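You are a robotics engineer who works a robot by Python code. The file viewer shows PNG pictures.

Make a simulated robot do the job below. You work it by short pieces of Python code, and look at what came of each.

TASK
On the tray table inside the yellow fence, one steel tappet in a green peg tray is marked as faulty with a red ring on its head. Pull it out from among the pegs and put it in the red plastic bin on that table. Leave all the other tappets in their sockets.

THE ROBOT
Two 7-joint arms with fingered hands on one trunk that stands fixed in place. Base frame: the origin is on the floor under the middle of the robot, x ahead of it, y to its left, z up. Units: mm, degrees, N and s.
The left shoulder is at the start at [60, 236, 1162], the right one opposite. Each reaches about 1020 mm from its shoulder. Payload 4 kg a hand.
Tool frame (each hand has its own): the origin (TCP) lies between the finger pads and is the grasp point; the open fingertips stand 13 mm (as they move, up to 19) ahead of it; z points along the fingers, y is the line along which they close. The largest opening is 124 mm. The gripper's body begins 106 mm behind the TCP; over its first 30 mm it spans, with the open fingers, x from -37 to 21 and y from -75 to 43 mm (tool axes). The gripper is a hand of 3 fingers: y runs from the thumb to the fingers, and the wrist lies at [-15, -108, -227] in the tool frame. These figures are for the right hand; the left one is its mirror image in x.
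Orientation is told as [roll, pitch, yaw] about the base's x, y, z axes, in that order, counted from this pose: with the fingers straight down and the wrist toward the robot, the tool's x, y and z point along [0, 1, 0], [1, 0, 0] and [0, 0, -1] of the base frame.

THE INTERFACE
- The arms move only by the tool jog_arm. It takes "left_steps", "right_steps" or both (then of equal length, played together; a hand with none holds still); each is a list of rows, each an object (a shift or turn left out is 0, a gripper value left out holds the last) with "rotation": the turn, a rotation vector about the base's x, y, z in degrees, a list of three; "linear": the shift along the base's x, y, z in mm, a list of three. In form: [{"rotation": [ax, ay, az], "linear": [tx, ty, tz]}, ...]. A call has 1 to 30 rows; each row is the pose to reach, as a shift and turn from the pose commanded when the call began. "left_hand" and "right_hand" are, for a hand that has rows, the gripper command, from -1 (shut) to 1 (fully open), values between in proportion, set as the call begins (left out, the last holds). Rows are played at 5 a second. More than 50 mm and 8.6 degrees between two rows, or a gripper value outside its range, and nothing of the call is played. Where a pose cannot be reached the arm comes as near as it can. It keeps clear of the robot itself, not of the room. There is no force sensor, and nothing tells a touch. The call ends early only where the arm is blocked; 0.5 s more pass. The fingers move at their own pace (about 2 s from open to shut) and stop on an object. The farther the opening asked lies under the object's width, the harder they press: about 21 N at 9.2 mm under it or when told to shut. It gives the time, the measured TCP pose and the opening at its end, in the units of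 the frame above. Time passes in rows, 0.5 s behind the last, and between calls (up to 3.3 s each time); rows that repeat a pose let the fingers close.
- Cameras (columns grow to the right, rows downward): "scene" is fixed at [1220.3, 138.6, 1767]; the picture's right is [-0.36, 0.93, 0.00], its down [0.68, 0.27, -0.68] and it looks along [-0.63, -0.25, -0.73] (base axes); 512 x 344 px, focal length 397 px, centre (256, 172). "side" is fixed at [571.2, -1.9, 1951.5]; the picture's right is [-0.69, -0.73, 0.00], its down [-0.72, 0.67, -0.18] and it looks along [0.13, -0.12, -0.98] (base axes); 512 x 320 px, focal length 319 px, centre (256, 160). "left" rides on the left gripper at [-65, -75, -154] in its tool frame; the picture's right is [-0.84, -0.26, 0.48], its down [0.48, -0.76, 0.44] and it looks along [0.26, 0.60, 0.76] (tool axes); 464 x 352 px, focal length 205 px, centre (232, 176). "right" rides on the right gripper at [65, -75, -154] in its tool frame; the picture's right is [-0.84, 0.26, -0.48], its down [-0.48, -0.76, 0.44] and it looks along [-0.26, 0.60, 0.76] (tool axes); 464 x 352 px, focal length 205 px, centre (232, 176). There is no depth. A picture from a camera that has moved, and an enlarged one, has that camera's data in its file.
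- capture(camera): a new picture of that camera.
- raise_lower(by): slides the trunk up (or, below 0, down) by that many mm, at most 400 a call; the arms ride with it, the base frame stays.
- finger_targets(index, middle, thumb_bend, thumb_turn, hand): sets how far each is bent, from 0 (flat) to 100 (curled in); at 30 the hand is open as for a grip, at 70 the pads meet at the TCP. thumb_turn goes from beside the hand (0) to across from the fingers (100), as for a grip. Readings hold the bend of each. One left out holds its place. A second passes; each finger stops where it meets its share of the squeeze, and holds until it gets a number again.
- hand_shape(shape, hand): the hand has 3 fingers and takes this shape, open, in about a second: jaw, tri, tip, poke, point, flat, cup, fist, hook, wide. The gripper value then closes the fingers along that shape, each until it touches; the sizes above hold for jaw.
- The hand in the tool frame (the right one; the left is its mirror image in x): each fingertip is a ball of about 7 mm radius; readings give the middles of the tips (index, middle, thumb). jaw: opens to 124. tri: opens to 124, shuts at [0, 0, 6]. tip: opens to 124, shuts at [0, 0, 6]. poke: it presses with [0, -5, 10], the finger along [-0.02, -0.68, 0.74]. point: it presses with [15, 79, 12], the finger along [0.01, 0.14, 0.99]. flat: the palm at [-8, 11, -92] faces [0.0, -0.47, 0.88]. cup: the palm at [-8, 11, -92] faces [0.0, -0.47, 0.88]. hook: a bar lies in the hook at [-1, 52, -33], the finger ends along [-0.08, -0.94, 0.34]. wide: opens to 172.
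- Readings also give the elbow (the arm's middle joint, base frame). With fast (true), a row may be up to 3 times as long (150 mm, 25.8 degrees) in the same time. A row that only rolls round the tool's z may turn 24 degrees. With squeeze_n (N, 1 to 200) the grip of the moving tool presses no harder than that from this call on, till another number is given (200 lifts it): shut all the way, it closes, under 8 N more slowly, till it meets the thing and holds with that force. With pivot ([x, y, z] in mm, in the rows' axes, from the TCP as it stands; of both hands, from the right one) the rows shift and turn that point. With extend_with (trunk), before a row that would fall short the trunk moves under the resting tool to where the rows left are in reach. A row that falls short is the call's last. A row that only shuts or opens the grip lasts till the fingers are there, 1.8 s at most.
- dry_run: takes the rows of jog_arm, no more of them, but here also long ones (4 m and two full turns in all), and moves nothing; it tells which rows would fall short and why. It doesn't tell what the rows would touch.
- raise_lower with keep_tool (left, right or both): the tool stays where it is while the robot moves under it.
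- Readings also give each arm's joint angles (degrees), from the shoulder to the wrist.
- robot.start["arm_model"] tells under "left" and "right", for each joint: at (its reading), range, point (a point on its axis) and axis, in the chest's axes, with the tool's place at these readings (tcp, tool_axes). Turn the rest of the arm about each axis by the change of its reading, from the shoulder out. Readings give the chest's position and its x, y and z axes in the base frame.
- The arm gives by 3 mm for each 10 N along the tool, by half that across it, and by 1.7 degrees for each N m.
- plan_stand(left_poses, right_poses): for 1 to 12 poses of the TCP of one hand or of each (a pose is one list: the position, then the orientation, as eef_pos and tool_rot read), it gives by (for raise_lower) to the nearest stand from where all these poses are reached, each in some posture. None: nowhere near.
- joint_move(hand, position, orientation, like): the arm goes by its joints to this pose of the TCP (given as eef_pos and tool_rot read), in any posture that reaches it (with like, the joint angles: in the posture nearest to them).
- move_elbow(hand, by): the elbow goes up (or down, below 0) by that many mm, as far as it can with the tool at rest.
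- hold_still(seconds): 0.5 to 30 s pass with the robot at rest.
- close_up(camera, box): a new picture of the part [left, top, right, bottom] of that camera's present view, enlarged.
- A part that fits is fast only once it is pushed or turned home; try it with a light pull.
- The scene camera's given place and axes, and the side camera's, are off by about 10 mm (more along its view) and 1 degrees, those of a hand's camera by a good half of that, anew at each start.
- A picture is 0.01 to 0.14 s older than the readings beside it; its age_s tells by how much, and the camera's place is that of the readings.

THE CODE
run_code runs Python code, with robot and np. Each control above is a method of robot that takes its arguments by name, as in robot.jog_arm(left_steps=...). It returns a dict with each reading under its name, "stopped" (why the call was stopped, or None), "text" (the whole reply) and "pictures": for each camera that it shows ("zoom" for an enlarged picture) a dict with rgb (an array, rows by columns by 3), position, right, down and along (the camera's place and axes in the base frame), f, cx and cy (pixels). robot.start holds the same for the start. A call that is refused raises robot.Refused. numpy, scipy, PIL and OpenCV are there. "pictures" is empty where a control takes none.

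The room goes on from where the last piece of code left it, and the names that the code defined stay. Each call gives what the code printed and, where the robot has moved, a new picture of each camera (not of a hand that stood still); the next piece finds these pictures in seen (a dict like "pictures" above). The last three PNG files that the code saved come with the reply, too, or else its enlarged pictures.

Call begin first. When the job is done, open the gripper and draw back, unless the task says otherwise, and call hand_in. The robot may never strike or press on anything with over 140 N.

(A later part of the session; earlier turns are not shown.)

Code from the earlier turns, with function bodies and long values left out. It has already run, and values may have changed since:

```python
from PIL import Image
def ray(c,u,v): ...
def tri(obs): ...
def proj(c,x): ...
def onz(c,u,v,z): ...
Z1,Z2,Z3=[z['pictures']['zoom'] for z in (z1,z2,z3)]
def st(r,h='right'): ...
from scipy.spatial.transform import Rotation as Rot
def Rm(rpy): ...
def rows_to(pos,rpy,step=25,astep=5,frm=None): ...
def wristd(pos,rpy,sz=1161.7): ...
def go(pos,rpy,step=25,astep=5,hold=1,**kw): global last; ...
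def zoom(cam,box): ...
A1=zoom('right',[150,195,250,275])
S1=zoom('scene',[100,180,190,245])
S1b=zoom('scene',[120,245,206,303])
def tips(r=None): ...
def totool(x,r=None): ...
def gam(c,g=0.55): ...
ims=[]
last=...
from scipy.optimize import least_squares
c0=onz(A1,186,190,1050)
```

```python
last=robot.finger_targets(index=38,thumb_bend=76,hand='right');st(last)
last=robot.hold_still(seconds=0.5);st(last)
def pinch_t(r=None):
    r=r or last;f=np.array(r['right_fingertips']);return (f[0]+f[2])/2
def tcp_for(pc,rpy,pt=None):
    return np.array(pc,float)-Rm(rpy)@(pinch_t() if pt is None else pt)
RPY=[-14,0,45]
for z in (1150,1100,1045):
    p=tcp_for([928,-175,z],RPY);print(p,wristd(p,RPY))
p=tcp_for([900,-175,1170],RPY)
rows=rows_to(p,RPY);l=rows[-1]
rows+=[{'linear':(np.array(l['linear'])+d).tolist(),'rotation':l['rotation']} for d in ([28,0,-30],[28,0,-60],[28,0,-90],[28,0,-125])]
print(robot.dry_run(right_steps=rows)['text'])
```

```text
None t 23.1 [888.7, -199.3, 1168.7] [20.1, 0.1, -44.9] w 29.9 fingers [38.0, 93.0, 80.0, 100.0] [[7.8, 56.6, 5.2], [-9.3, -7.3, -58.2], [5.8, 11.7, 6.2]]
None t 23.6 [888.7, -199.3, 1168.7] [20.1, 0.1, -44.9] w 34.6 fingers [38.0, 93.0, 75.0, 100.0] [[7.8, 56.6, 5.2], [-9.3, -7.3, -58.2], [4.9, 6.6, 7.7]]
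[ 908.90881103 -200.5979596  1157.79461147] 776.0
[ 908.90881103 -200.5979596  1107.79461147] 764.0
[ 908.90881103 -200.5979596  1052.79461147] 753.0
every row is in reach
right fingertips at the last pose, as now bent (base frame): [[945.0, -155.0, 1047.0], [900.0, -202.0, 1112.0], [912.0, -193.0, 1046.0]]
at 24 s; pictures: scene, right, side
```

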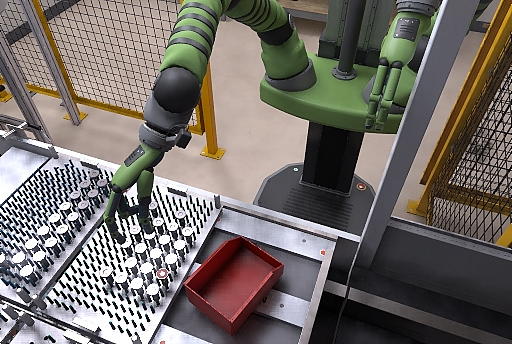

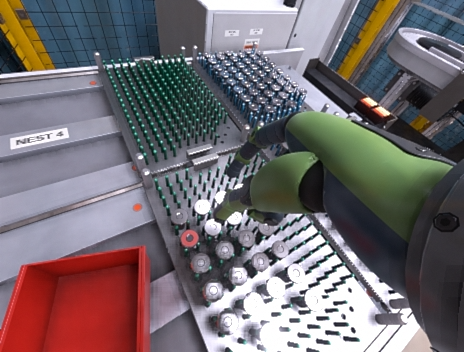

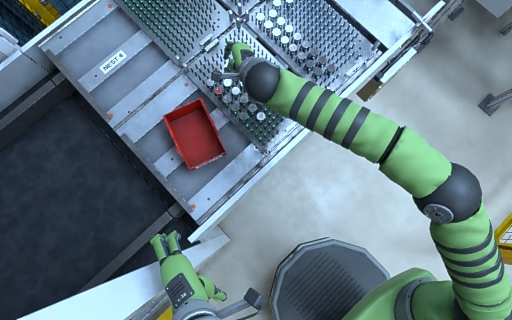

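```python
import cv2
OBS=[]
def red_center(c,guess):
    im=c['rgb'].astype(int)
    m=((im[...,0]-im[...,1]>55)&(im[...,0]-im[...,2]>45)&(im[...,1]>35)).astype(np.uint8)
    m=cv2.morphologyEx(m,cv2.MORPH_OPEN,np.ones((3,3),np.uint8))
    cs,_=cv2.findContours(m,cv2.RETR_EXTERNAL,cv2.CHAIN_APPROX_NONE)
    cs=[k for k in cs if len(k)>40]
    if not cs: return None
    k=min(cs,key=lambda k:np.linalg.norm(k[:,0].mean(0)-guess))
    e=cv2.fitEllipse(k);fill=cv2.contourArea(k)/(np.pi*e[1][0]*e[1][1]/4)
    return np.array(e[0])+0.5,e[1],fill
T=np.array([928,-175,1049.])
def observe(half=36):
    c=robot.capture(camera='right')['pictures']['right'];u,v=proj(c,T)
    z=zoom('right',[max(0,u-half*1.32),max(0,v-half),min(464,u+half*1.32),min(352,v+half)])
    d=red_center(z,proj(z,T));print('   red',d,'pred',proj(z,T))
    OBS.append((z,dict(last),d));return z
observe()
last=robot.raise_lower(by=55);st(last)
observe()
go([870,-215,1170],[5,0,-15],hold=2);observe()
go([860,-215,1160],[-5,0,15],hold=2);observe()
go(tcp_for([895,-205,1130],[-16,0,45]),[-16,0,45],hold=2);observe()
Image.fromarray(np.vstack([np.hstack([o[0]['rgb'] for o in OBS[:2]]),np.hstack([o[0]['rgb'] for o in OBS[3:5]])])).save('m.png')
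```

```text
red (array([237.43569946, 167.58206177]), (76.56682586669922, 82.26712036132812), 0.9999656685536279) pred [234.53411929 177.60949011]
None t 24.9 [888.6, -199.3, 1223.2] [20.1, 0.1, -44.9] w 34.6 fingers [38.0, 93.0, 75.0, 100.0] [[7.8, 56.6, 5.2], [-9.3, -7.3, -58.2], [4.9, 6.6, 7.7]]
   red (array([236.87213135, 166.29057312]), (67.40276336669922, 72.55023193359375), 0.9999571288400997) pred [234.96857153 176.14257892]
None t 26.9 [870.0, -214.7, 1171.4] [4.9, -0.3, -15.1] w 34.6 fingers [38.0, 93.0, 75.0, 100.0] [[7.8, 56.6, 5.2], [-9.3, -7.3, -58.2], [4.9, 6.6, 7.7]]
   elbow [387.9, -302.3, 1431.4] [-0.2, 50.3, 13.1, 55.9, -50.8, 46.2, 42.3]
   red (array([239.94148254, 173.78439331]), (71.90462493896484, 78.97784423828125), 0.9997363669410512) pred [234.81523486 177.62354213]
None t 28.9 [859.5, -214.5, 1160.2] [-4.7, 0.1, 15.1] w 34.6 fingers [38.0, 93.0, 75.0, 100.0] [[7.8, 56.6, 5.2], [-9.3, -7.3, -58.2], [4.9, 6.6, 7.7]]
   elbow [391.4, -333.0, 1418.3] [6.8, 51.2, 24.7, 57.1, -47.7, 44.5, 5.9]
   red (array([235.01765442, 187.86929321]), (64.4400634765625, 75.12100219726562), 0.999748256499921) pred [235.79887396 177.48190832]
None t 30.7 [876.3, -230.4, 1137.7] [-16.2, -0.1, 44.7] w 34.6 fingers [38.0, 93.0, 75.0, 100.0] [[7.8, 56.6, 5.2], [-9.3, -7.3, -58.2], [4.9, 6.6, 7.7]]
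   elbow [401.7, -366.7, 1375.2] [15.3, 56.2, 38.9, 55.2, -47.2, 44.0, -32.5]
   red (array([233.06939697, 181.74488831]), (61.92020797729492, 80.1380615234375), 0.9998009839896319) pred [234.92085456 180.09794748]
at 31 s; pictures: scene, right, left, side, m.png
```

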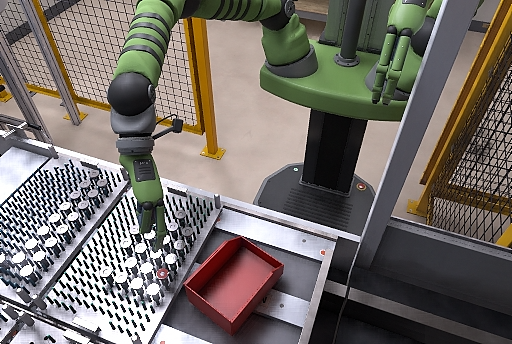

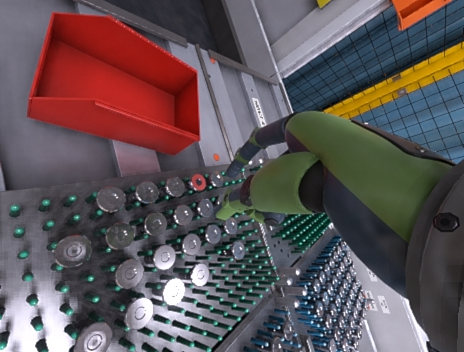

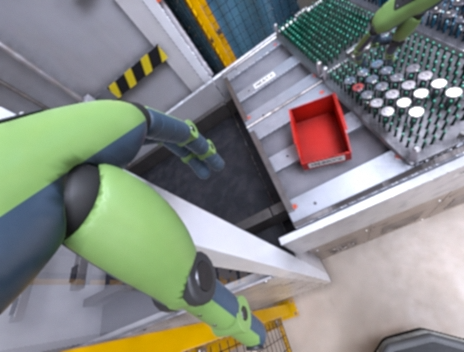

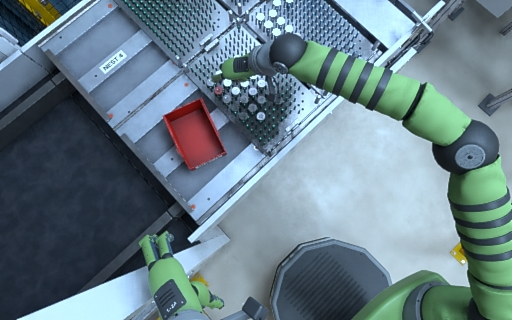

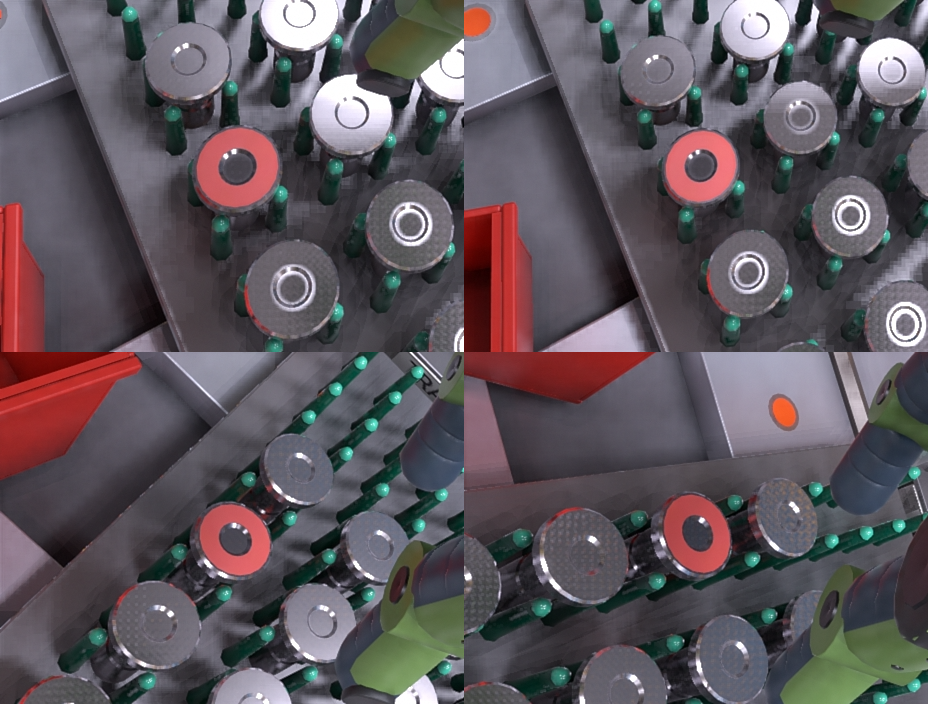

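```python
RPY=[-16,0,45]
go(tcp_for([925,-160,1105],RPY),RPY,hold=2);observe()
go(tcp_for([928,-175,1090],RPY),RPY,step=10,hold=2);zz=observe()
def camfix(c,r,q):
    Rt=Rm(r['right_tool_rot']);dR=Rt@Rot.from_rotvec(q[:3],degrees=True).as_matrix()@Rt.T
    d=dict(c)
    for k in('right','down','along'): d[k]=dR@np.array(c[k])
    d['position']=np.array(c['position'])+Rt@q[3:6];return d
def ring_ell(c,X,D):
    a=np.linspace(0,2*np.pi,24,endpoint=False)
    pts=np.array([proj(c,X+[D/2*np.cos(t),D/2*np.sin(t),0]) for t in a]).astype(np.float32)
    e=cv2.fitEllipse(pts);return np.array(e[0]),e[1]
def res(p,extra=None):
    X=p[:3];q=p[3:9];D=p[9];o=[]
    for c,r,d in OBS:
        if d is None or d[2]<0.995: continue
        cc=camfix(c,r,q);m,ax=ring_ell(cc,X,D)
        s=np.linalg.norm(X-cc['position'])/c['f']
        o+=list((m-d[0])*s/0.5)+[(max(ax)+0-1-max(d[1]))*s/0.2]
    o+=list(q[:3]/0.5)+list(q[3:]/4)
    if extra: o+=extra(p)
    return np.array(o)
s=least_squares(res,np.r_[T,np.zeros(6),24.],diff_step=None,x_scale=1,jac=lambda p:np.array([(res(p+e*0.05)-res(p-e*0.05))/0.1 for e in np.eye(10)]).T)
print(s.x.round(2),s.fun.round(1));print(np.sqrt(np.diag(np.linalg.inv(s.jac.T@s.jac))).round(2))
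Q=s.x[3:9]
A2=zoom('right',[180,135,290,235]);L2=dict(last)
print([proj(A2,t).round(1) for t in tips()],[proj(camfix(A2,last,Q),t).round(1) for t in tips()])
S2=zoom('scene',[120,228,206,290]);print([proj(S2,t).round(1) for t in tips()])
LL=zoom('left',[330,45,400,105])
```

```text
None t 31.9 [905.7, -185.0, 1111.6] [-15.9, 0.0, 45.0] w 34.6 fingers [38.0, 93.0, 75.0, 100.0] [[7.8, 56.6, 5.2], [-9.3, -7.3, -58.2], [4.9, 6.6, 7.7]]
   elbow [431.2, -317.4, 1339.8] [8.9, 64.2, 37.5, 43.6, -47.6, 46.3, -34.2]
   red (array([231.11116028, 183.61830139]), (76.38016510009766, 96.36180877685547), 0.9993714766937055) pred [233.24106965 178.80781755]
None t 33.0 [909.6, -199.8, 1097.6] [-15.9, -0.1, 45.0] w 34.6 fingers [38.0, 93.0, 75.0, 100.0] [[7.8, 56.6, 5.2], [-9.3, -7.3, -58.2], [4.9, 6.6, 7.7]]
   elbow [431.0, -324.2, 1333.0] [10.5, 64.9, 37.8, 43.3, -47.1, 45.7, -36.0]
   red (array([237.17230225, 181.53631592]), (77.07118225097656, 98.2593002319336), 0.9997832441784164) pred [232.6468201  177.27297209]
[ 9.24510e+02 -1.78290e+02  1.05715e+03 -4.50000e-01 -5.60000e-01
 -0.00000e+00  3.70000e-01 -5.17000e+00 -5.87000e+00  2.25100e+01] [ 0.6 -0.6  0.4 -0.3  0.7 -0.3 -0.2  1.8  0.2  0.9 -3.9 -0.9  0.2  1.4
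 -0.4  0.7  0.3 -0.5 -1.9  0.3  1.4 -0.9 -1.1 -0.   0.1 -1.3 -1.5]
[1.59 0.59 3.51 0.3  0.34 0.32 1.89 1.53 2.71 0.25]
[array([232.2, 128.5]), array([394.9, 279. ]), array([188.6, 282.7])] [array([220., 128.]), array([370.4, 268.7]), array([176.9, 275.7])]
[array([256.5, 267.1]), array([176.5,   9.7]), array([211.3, 154.3])]
at 33 s; pictures: scene, right, side, 099_zoom.png, 100_zoom.png, 101_zoom.png
```

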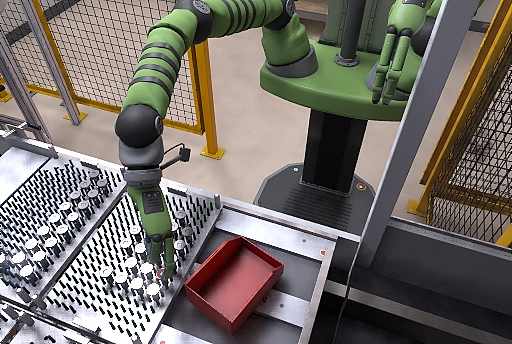

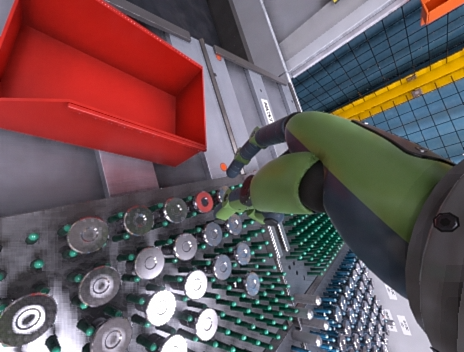

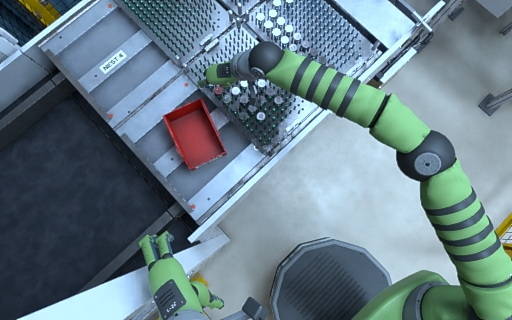

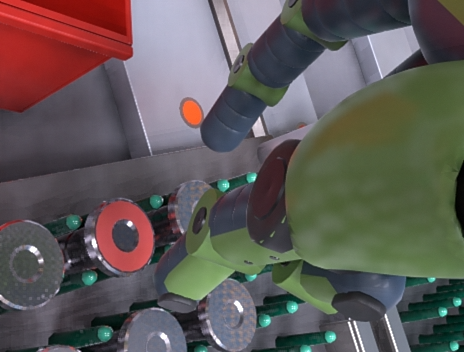

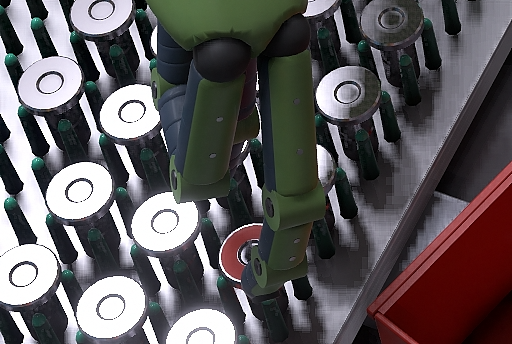

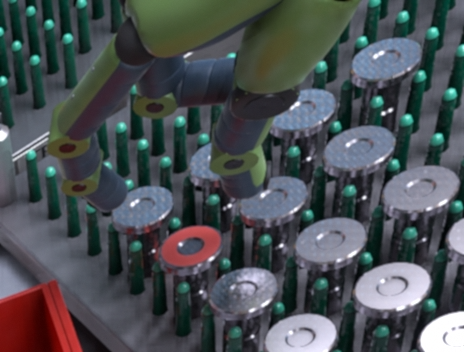

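```python
LL=zoom('left',[338,66,384,101])
A2=zoom('right',[188,152,254,226])
print('left pred',[proj(LL,t).round(1) for t in tips()],red_center(LL,np.array([200,250])))
print('right pred',[proj(camfix(A2,last,Q),t).round(1) for t in tips()],red_center(A2,np.array([150,250])))
SD=zoom('side',[195,62,249,102]);print('side pred',[proj(SD,t).round(1) for t in tips()],proj(SD,s.x[:3]))
for n,c in (('LL',LL),('A2',A2),('SD',SD)):
    im=Image.fromarray(gam(c,0.7));im.resize((im.width*2,im.height*2),Image.LANCZOS).save(n+'.png')
print(tips())
```

```text
left pred [array([ 61.6, 164.8]), array([360.6, -86.9]), array([286.4, 143.7])] (array([202.01005554, 210.62834167]), (61.62884521484375, 102.20384216308594), 0.999698572863308)
right pred [array([282.4,  92.2]), array([485.7, 282.4]), array([224.1, 291.8])] (array([153.762146  , 238.45504761]), (74.67152404785156, 95.44803619384766), 0.9997803896613282)
side pred [array([124.6, 169.4]), array([285.9,  96.1]), array([265. , 166.3])] [221.89833901 205.43796004]
[[ 945.33390816 -155.47192411 1090.56085974]
 [ 899.41599366 -200.08418281 1156.10833492]
 [ 912.43706183 -193.2816746  1088.86372424]]
at 33 s; pictures: LL.png, A2.png, SD.png
```

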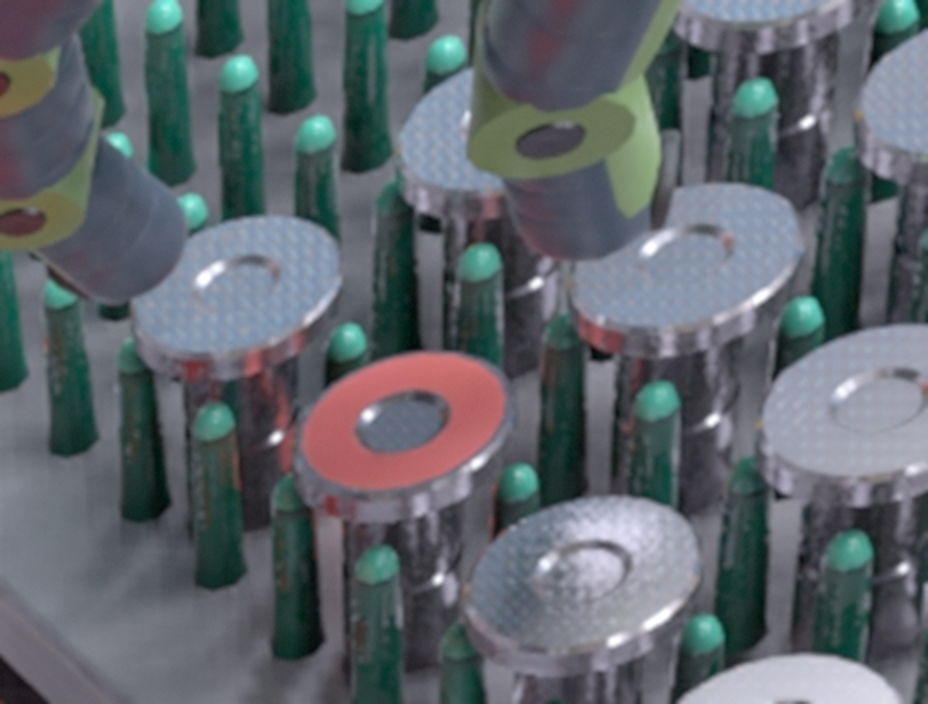

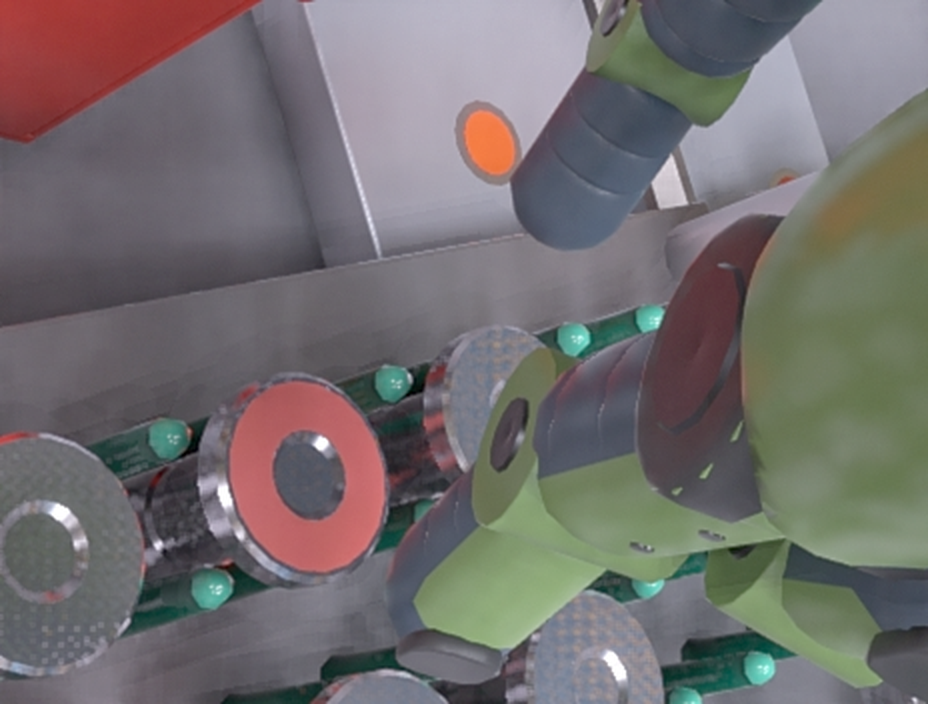

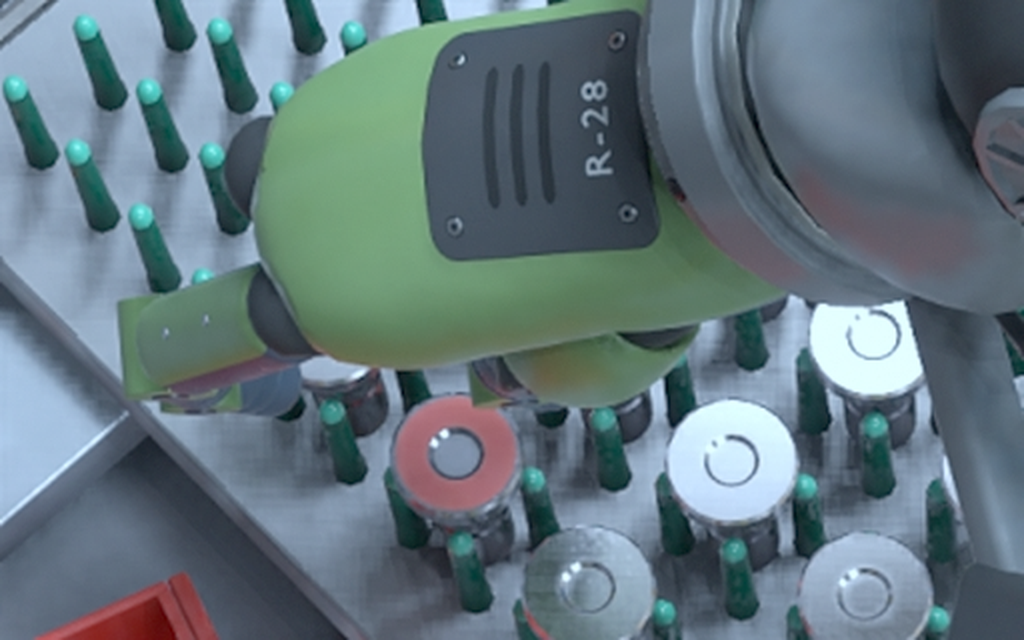

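```python
A2f=camfix(A2,last,Q)
o=[(LL,200,259),(A2f,147,237.5),(SD,218,204)]
print(tri(o),tri(o[:2]),tri(o[1:]),tri([o[0],o[2]]))
# scene: index DIP/tip lateral check
print(proj(S2,s.x[:3]),proj(S2,tri(o)[0]))
im=Image.fromarray(gam(S2,0.6));im.resize((im.width*2,im.height*2),Image.LANCZOS).save('S2.png')
print(proj(S1,[906.93,-214.86,1163.78]),proj(S1,[874.47,-179.72,1161.54]))
```

```text
(array([ 926.6, -178.4, 1052.9]), [1.4, 0.8, 0.9]) (array([ 924. , -177.8, 1055.3]), [0.8, 0.8]) (array([ 927.3, -178.1, 1052.9]), [0.4, 0.4]) (array([ 928.3, -179.8, 1049.8]), [0.9, 0.9])
[246.55100285 242.12942265] [245.35163747 252.87048352]
[222.56166428 254.50050923] [360.13962083 217.23260912]
at 33 s; pictures: S2.png
```

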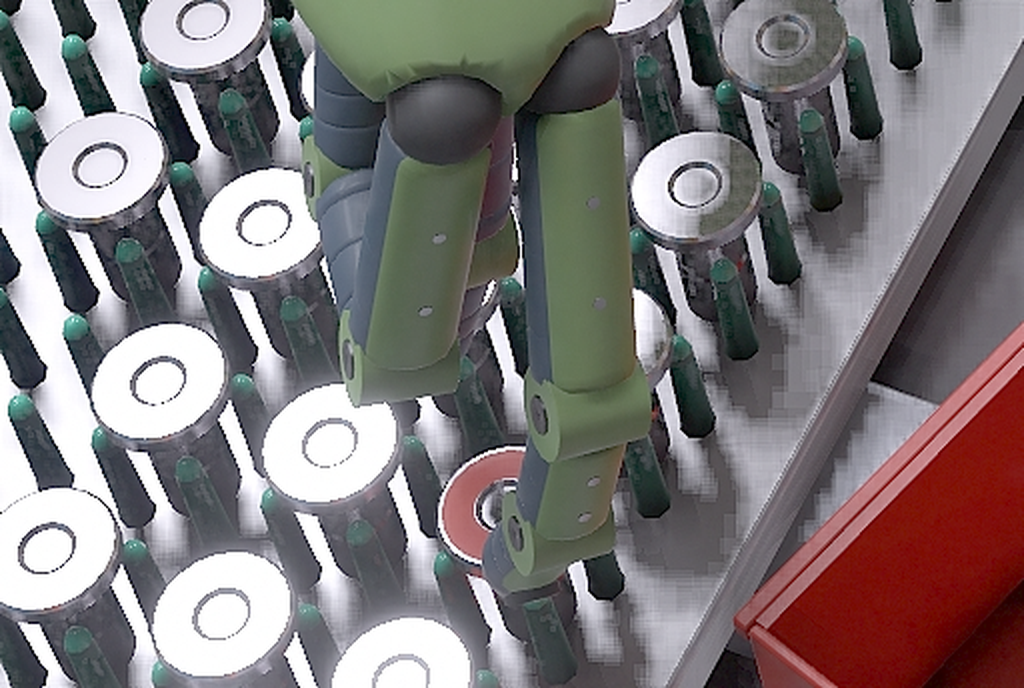

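```python
print(tri(o+[(S2,249,241)]))
T=np.array([925,-178,1055.])
go(tcp_for([925,-178,1070],RPY),RPY,step=5,hold=2);print(tips(),(tips()[0]+tips()[2])/2)
def views():
    global LL,A2,SD,S2
    LL=zoom('left',[338,69,384,104]);A2=camfix(zoom('right',[188,152,254,226]),last,Q);SD=zoom('side',[195,68,249,104]);S2=zoom('scene',[126,246,200,296])
    for n,c in (('left',LL),('right',A2),('side',SD),('scene',S2)):
        print(n,'tips',[proj(c,t).round(1).tolist() for t in tips()[[0,2]]],'T',proj(c,T).round(1),red_center(c,proj(c,T)))
    for n,c in (('LL',LL),('A2',A2)):
        im=Image.fromarray(gam(c,0.7));im.resize((im.width*2,im.height*2),Image.LANCZOS).save(n+'.png')
    Image.fromarray(np.vstack([gam(SD,.7),gam(S2,.6)])).save('SS.png')
views()
```

```text
(array([ 924.2, -177.7, 1056.3]), [1.5, 0.1, 1.9, 0.8])
None t 34.6 [905.6, -204.3, 1079.0] [-15.9, -0.1, 45.0] w 34.6 fingers [38.0, 93.0, 75.0, 100.0] [[7.8, 56.6, 5.2], [-9.3, -7.3, -58.2], [4.9, 6.6, 7.7]]
   elbow [429.7, -334.6, 1327.9] [11.9, 64.7, 37.0, 46.6, -47.3, 42.8, -35.1]
[[ 941.33390816 -159.97192411 1071.96085974]
 [ 895.41599366 -204.58418281 1137.50833492]
 [ 908.43706183 -197.7816746  1070.26372424]] [ 924.88548499 -178.87679936 1071.11229199]
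left tips [[91.0, 185.7], [312.9, 167.8]] T [196.5 224.7] (array([201.75039673, 180.16081238]), (60.85704040527344, 101.73087310791016), 0.9997056345497954)
right tips [[291.7, 97.0], [233.7, 298.2]] T [214.  203.8] (array([214.22225952, 198.7328186 ]), (67.55038452148438, 91.8898696899414), 0.9828475285698713)
side tips [[137.1, 157.8], [290.0, 154.3]] T [217.2 177.1] (array([ 83.9808197 , 294.79977417]), (9.465520858764648, 81.08500671386719), 0.8236530246506089)
scene tips [[261.2, 222.5], [206.3, 85.1]] T [245.6 181.9] (array([235.02093506, 197.68365479]), (40.60236740112305, 55.71185302734375), 0.6625026519060322)
at 35 s; pictures: scene, right, side, LL.png, A2.png, SS.png
```

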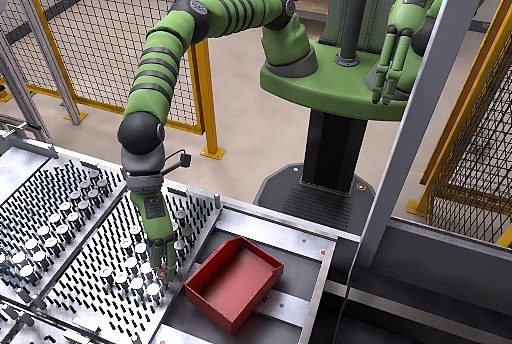

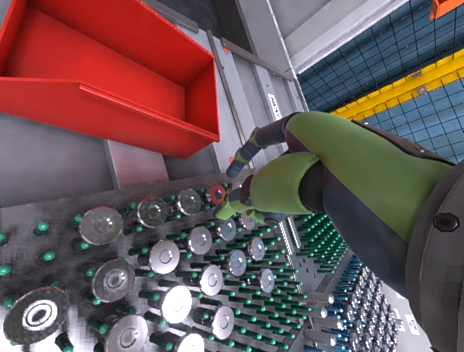

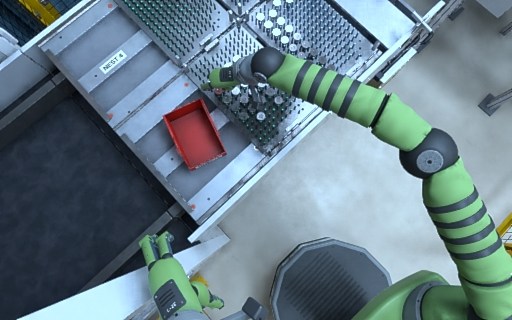

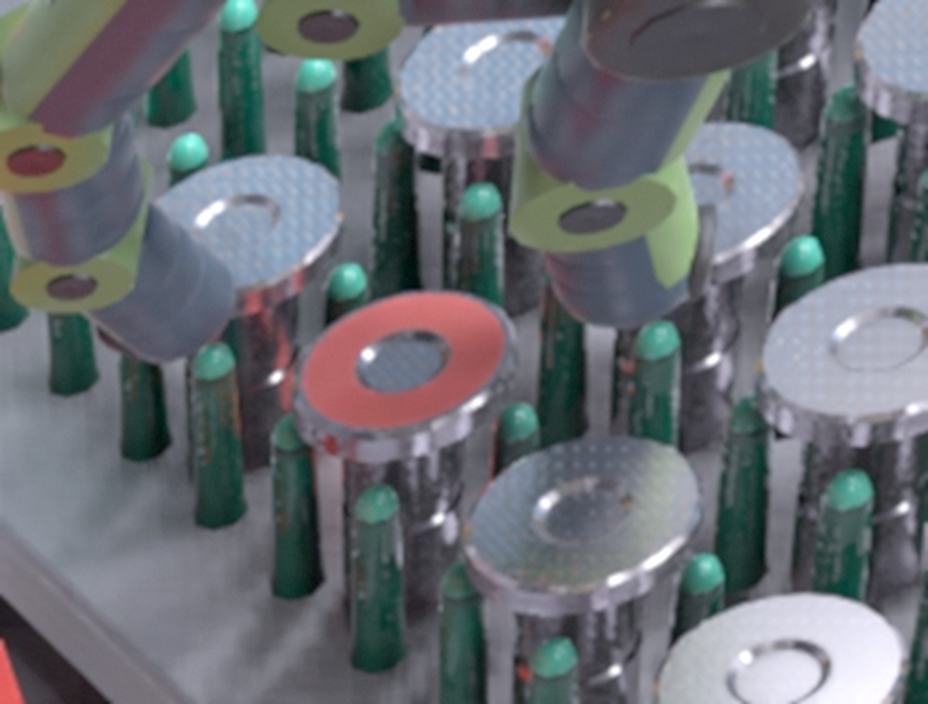

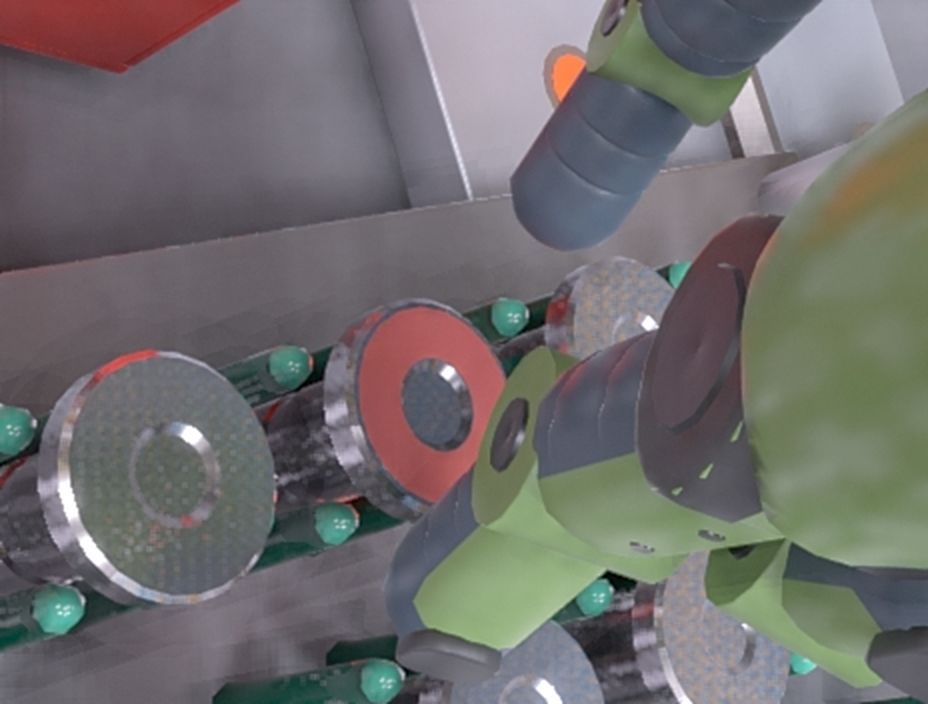

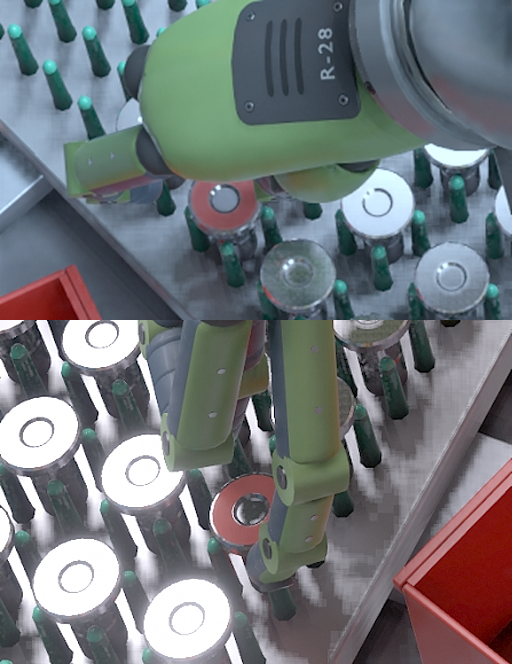

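```python
o=[(LL,206.7,219.2),(A2,221.2,206.6),(SD,218.5,176),(S2,245,175)]
pc=(tips()[0]+tips()[2])/2
for oo in (o,o[:2],o[:3],[o[0],o[1],o[3]]):
    x,e=tri(oo);d=x-pc;print(x,e,'rel',d.round(1),'along',round(d[:2]@[.707,.707],1),'lat',round(d[:2]@[-.707,.707],1))
```

```text
[ 923.9 -178.8 1057.2] [1.1, 0.7, 0.7, 0.5] rel [ -1.    0.1 -13.9] along -0.6 lat 0.8
[ 922.7 -179.1 1058.5] [0.6, 0.6] rel [ -2.2  -0.2 -12.6] along -1.7 lat 1.4
[ 923.6 -178.9 1057.7] [1.0, 0.6, 0.9] rel [ -1.3  -0.  -13.4] along -0.9 lat 0.9
[ 923.8 -179.1 1057.1] [0.8, 0.8, 0.7] rel [ -1.1  -0.2 -14. ] along -0.9 lat 0.6
at 35 s; pictures: none, as the robot has not moved
```

```python
T=np.array([924,-178.8,1057.])
def shift(d,n=None,hold=2,**kw):
    global last
    d=np.array(d,float);n=n or int(max(1,np.ceil(np.linalg.norm(d)/3)))
    rows=[{'linear':(d*i/n).tolist()} for i in range(1,n+1)];rows+=[rows[-1]]*hold
    last=robot.jog_arm(right_steps=rows,**kw);st(last);print('  pinch',((tips()[0]+tips()[2])/2).round(1))
shift([-0.6,0.3,-16.5])
views()
```

```text
None t 36.3 [904.8, -204.5, 1062.1] [-15.9, -0.1, 45.0] w 34.6 fingers [38.0, 93.0, 75.0, 100.0] [[7.8, 56.6, 5.2], [-9.3, -7.3, -58.2], [4.9, 6.6, 7.7]]
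  pinch [ 924.1 -179.1 1054.2]
left tips [[96.9, 233.9], [314.0, 218.9]] T [201.7 219.6] (array([201.38391113, 180.23561096]), (60.30707550048828, 100.8727035522461), 0.9994051089874415)
right tips [[287.4, 102.2], [229.4, 303.2]] T [268.8 191.8] (array([262.52075195, 171.92778015]), (65.12969207763672, 71.52316284179688), 0.6114351005543152)
side tips [[146.5, 179.6], [296.7, 176.1]] T [220.3 175.2] (array([ 84.19703674, 295.35317993]), (9.885724067687988, 80.43222045898438), 0.8302718945696761)
scene tips [[272.2, 248.8], [217.7, 112.6]] T [243.7 174.6] (array([238.66221619, 207.02145386]), (29.03976058959961, 56.65804672241211), 0.6554489908372639)
at 36 s; pictures: scene, right, side, LL.png, A2.png, SS.png
```

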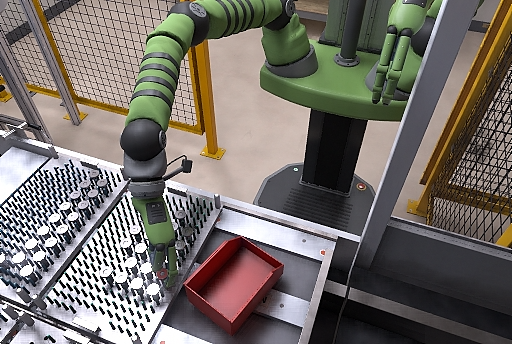

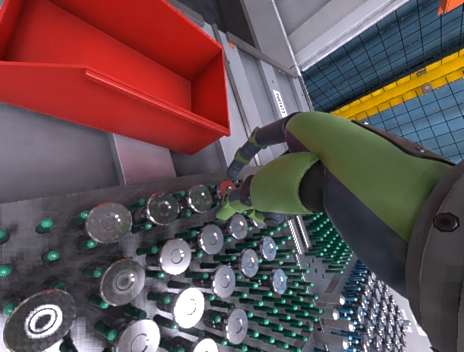

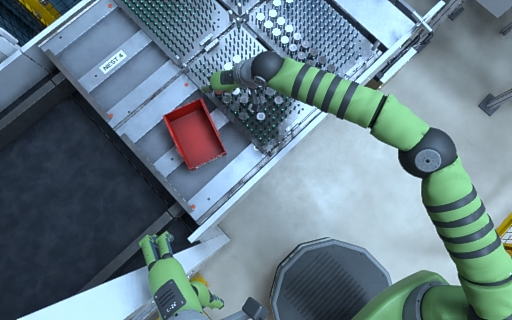

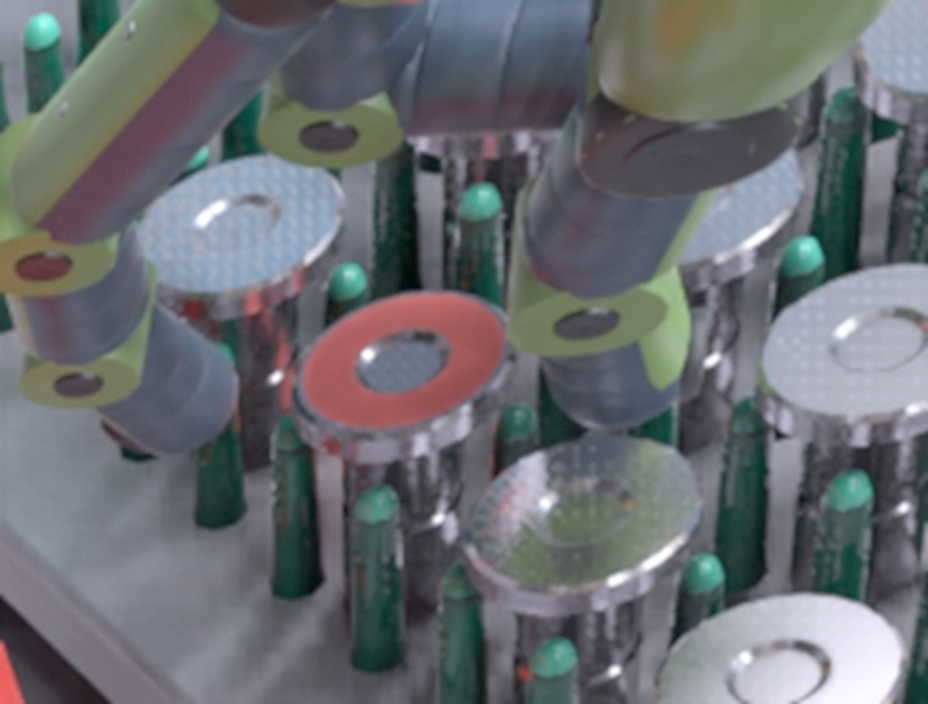

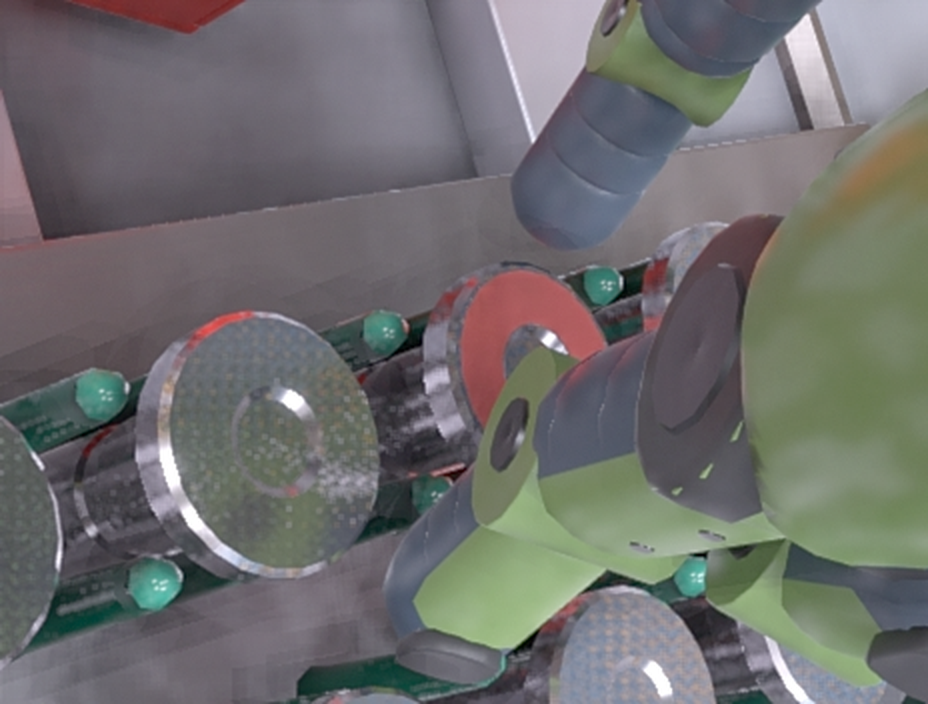

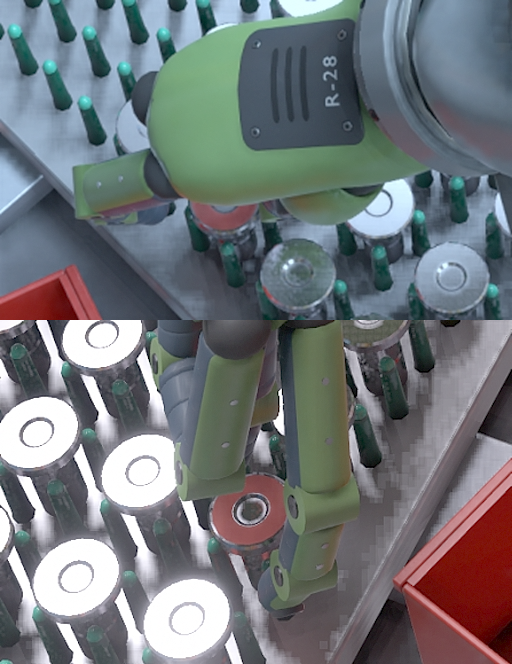

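```python
shift([0,0,-1.2])
last=robot.finger_targets(index=40.5,thumb_bend=77.3,hand='right');st(last)
last=robot.hold_still(seconds=0.5);st(last)
last=robot.finger_targets(index=44.5,thumb_bend=80,hand='right');st(last)
last=robot.hold_still(seconds=1.0);st(last);print(last['text'])
views()
```

```text
None t 37.1 [905.1, -203.2, 1061.9] [-15.9, -0.1, 45.0] w 34.6 fingers [38.0, 93.0, 75.0, 100.0] [[7.8, 56.6, 5.2], [-9.3, -7.3, -58.2], [4.9, 6.6, 7.7]]
  pinch [ 924.4 -177.8 1054. ]
None t 37.9 [905.1, -203.2, 1061.9] [-15.9, -0.1, 45.0] w 28.8 fingers [40.0, 93.0, 76.0, 100.0] [[8.6, 53.3, 5.2], [-9.3, -7.3, -58.2], [5.2, 9.4, 6.1]]
None t 38.4 [905.1, -203.2, 1061.9] [-15.9, -0.1, 45.0] w 28.8 fingers [40.0, 93.0, 76.0, 100.0] [[8.6, 53.3, 5.2], [-9.3, -7.3, -58.2], [5.2, 9.4, 6.1]]
None t 39.9 [905.4, -202.7, 1062.0] [-15.9, -0.1, 45.0] w 17.7 fingers [44.0, 93.0, 77.0, 100.0] [[8.2, 47.6, 4.8], [-9.3, -7.3, -58.2], [7.3, 14.8, 3.4]]
None t 40.9 [905.4, -202.9, 1062.0] [-15.9, -0.1, 45.2] w 17.7 fingers [44.0, 93.0, 77.0, 100.0] [[9.4, 46.3, 5.2], [-9.3, -7.3, -58.2], [7.3, 14.8, 3.4]]
t: 40.9
left_eef_pos: [584.4, 139.2, 1382.1]
left_tool_rot: [0.0, 0.1, 0.0]
left_gripper_width: 123.7
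left_shape: jaw
left_bend: [30.0, 30.0, 30.0, 98.0]
left_fingertips: [[-8.5, 69.0, 4.3], [8.7, 68.7, 5.2], [0.1, -69.5, 1.9]]
left_joint angles: [-26.0, 8.0, 1.3, 94.7, -39.2, 55.7, 36.9]
left_elbow: [143.8, 329.9, 1595.6]
right_eef_pos: [905.4, -202.9, 1062.0]
right_tool_rot: [-15.9, -0.1, 45.2]
right_gripper_width: 17.7
right_shape: fingers
right_bend: [44.0, 93.0, 77.0, 100.0]
right_fingertips: [[9.4, 46.3, 5.2], [-9.3, -7.3, -58.2], [7.3, 14.8, 3.4]]
right_joint angles: [12.4, 65.4, 36.3, 47.9, -47.6, 40.9, -34.7]
right_elbow: [429.7, -334.5, 1323.8]
trunk travel left (down, up): [-580.0, 10.0]
chest position: [2.5, -0.6, 1214.3]
chest axes: [[1.0, 0.0, -0.0026], [0.0, 1.0, 0.0], [0.0026, 0.0, 1.0]]
left tips [[130.9, 240.6], [267.2, 223.6]] T [202.2 219.4] (array([196.72915649, 185.19683838]), (58.551475524902344, 82.29598236083984), 0.6748613150108679)
right tips [[271.5, 125.9], [243.6, 247.6]] T [272.1 191.7] (array([249.73651123, 157.8964386 ]), (32.61360549926758, 67.07113647460938), 0.8119884419629761)
side tips [[172.5, 187.8], [266.1, 183.2]] T [220.3 175.2] (array([ 84.12766266, 295.23175049]), (9.872527122497559, 80.1825180053711), 0.832362386601498)
scene tips [[272.9, 220.7], [238.1, 128.5]] T [243.7 174.6] (array([227.98855591, 198.10029602]), (14.278507232666016, 37.42390823364258), 0.9185494799309315)
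at 41 s; pictures: scene, right, side, LL.png, A2.png, SS.png
```

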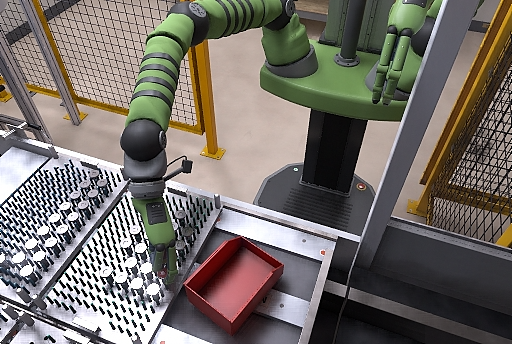

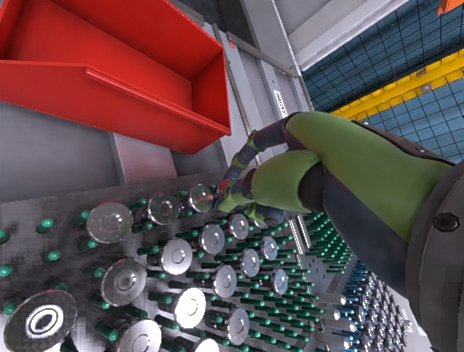

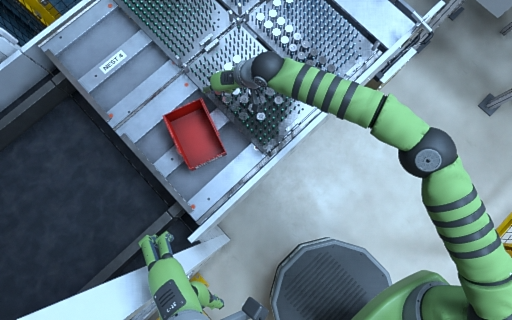

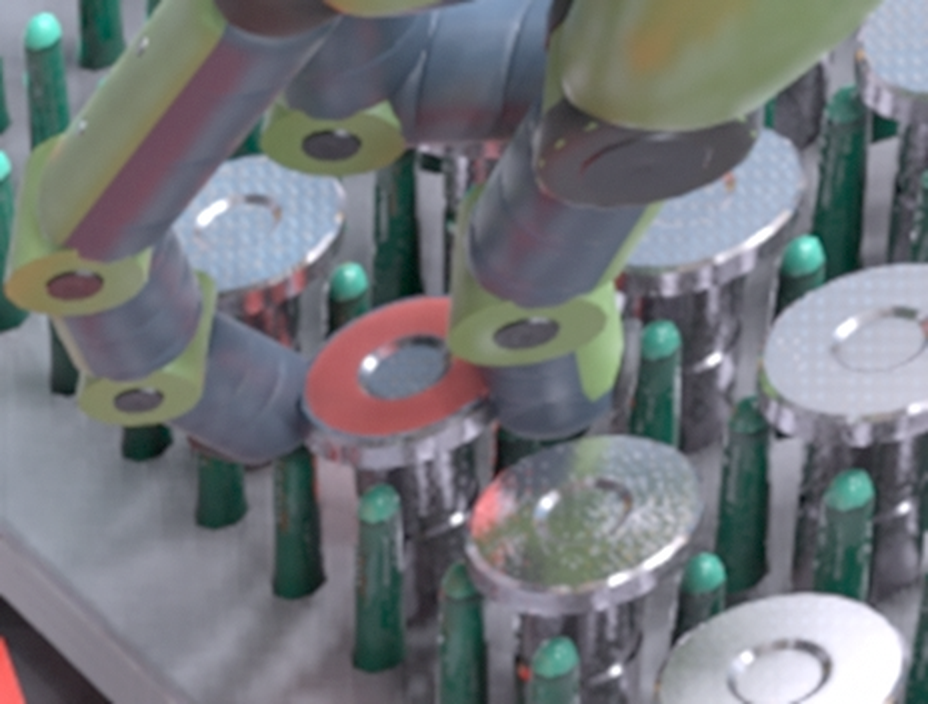

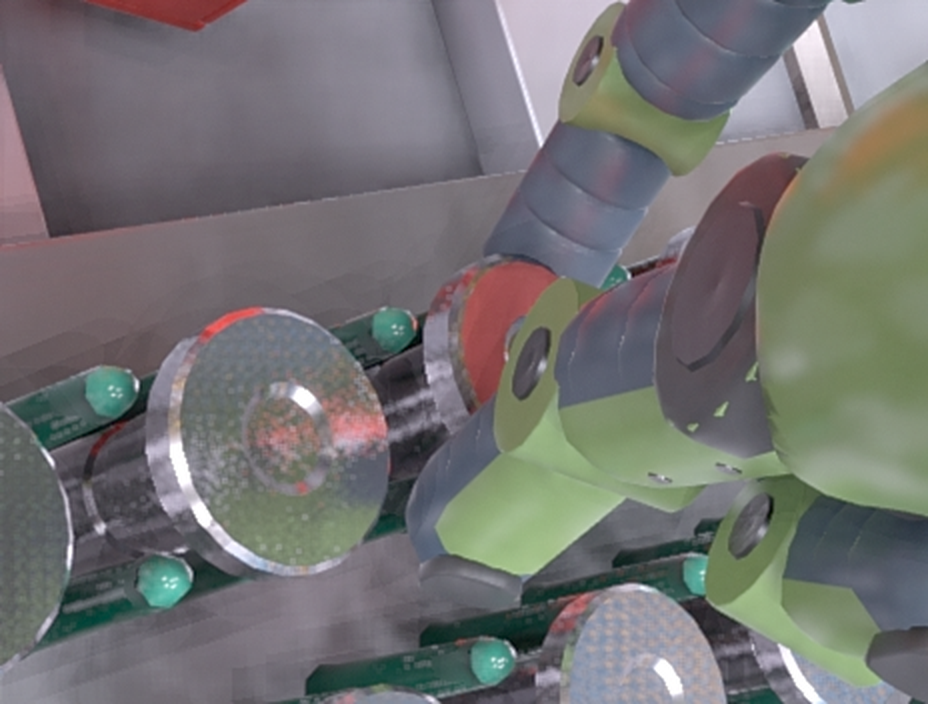

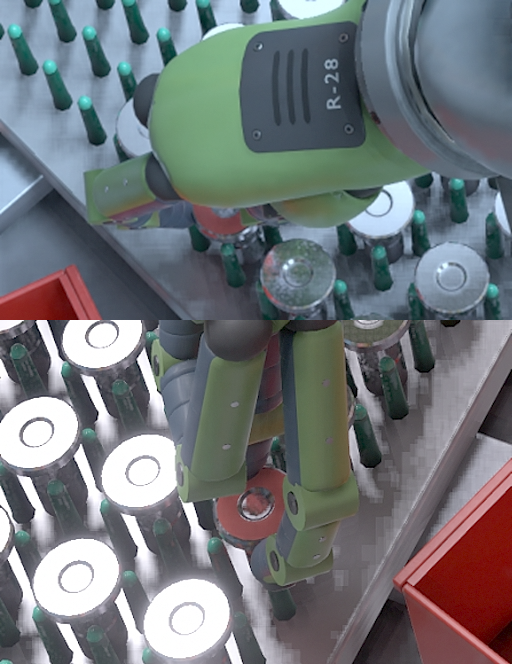

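```python
shift([0,0,12],n=6)
views()
```

```text
None t 42.6 [905.5, -204.3, 1072.9] [-15.9, 0.0, 45.2] w 17.5 fingers [44.0, 93.0, 77.0, 100.0] [[9.4, 46.3, 5.2], [-9.3, -7.3, -58.2], [7.3, 14.8, 3.4]]
  pinch [ 922.2 -177.8 1066.5]
left tips [[133.9, 207.5], [272.4, 188.8]] T [201.9 219.5] (array([241.67468262, 268.18621826]), (8.712319374084473, 24.70827293395996), 0.8724207001104136)
right tips [[273.2, 135.0], [245.6, 257.5]] T [237.2 206.4] (array([248.37371826, 156.95541382]), (29.6990966796875, 64.42131042480469), 0.8301907268411013)
side tips [[171.1, 171.9], [265.7, 167.2]] T [220.3 175.2] (array([ 83.76357269, 294.45193481]), (9.680549621582031, 79.69847106933594), 0.8375218763411526)
scene tips [[261.9, 200.7], [227.1, 108.0]] T [243.7 174.6] (array([215.56259155, 172.69850159]), (7.542712688446045, 27.630294799804688), 0.6903597746305155)
at 43 s; pictures: scene, right, side, LL.png, A2.png, SS.png
```

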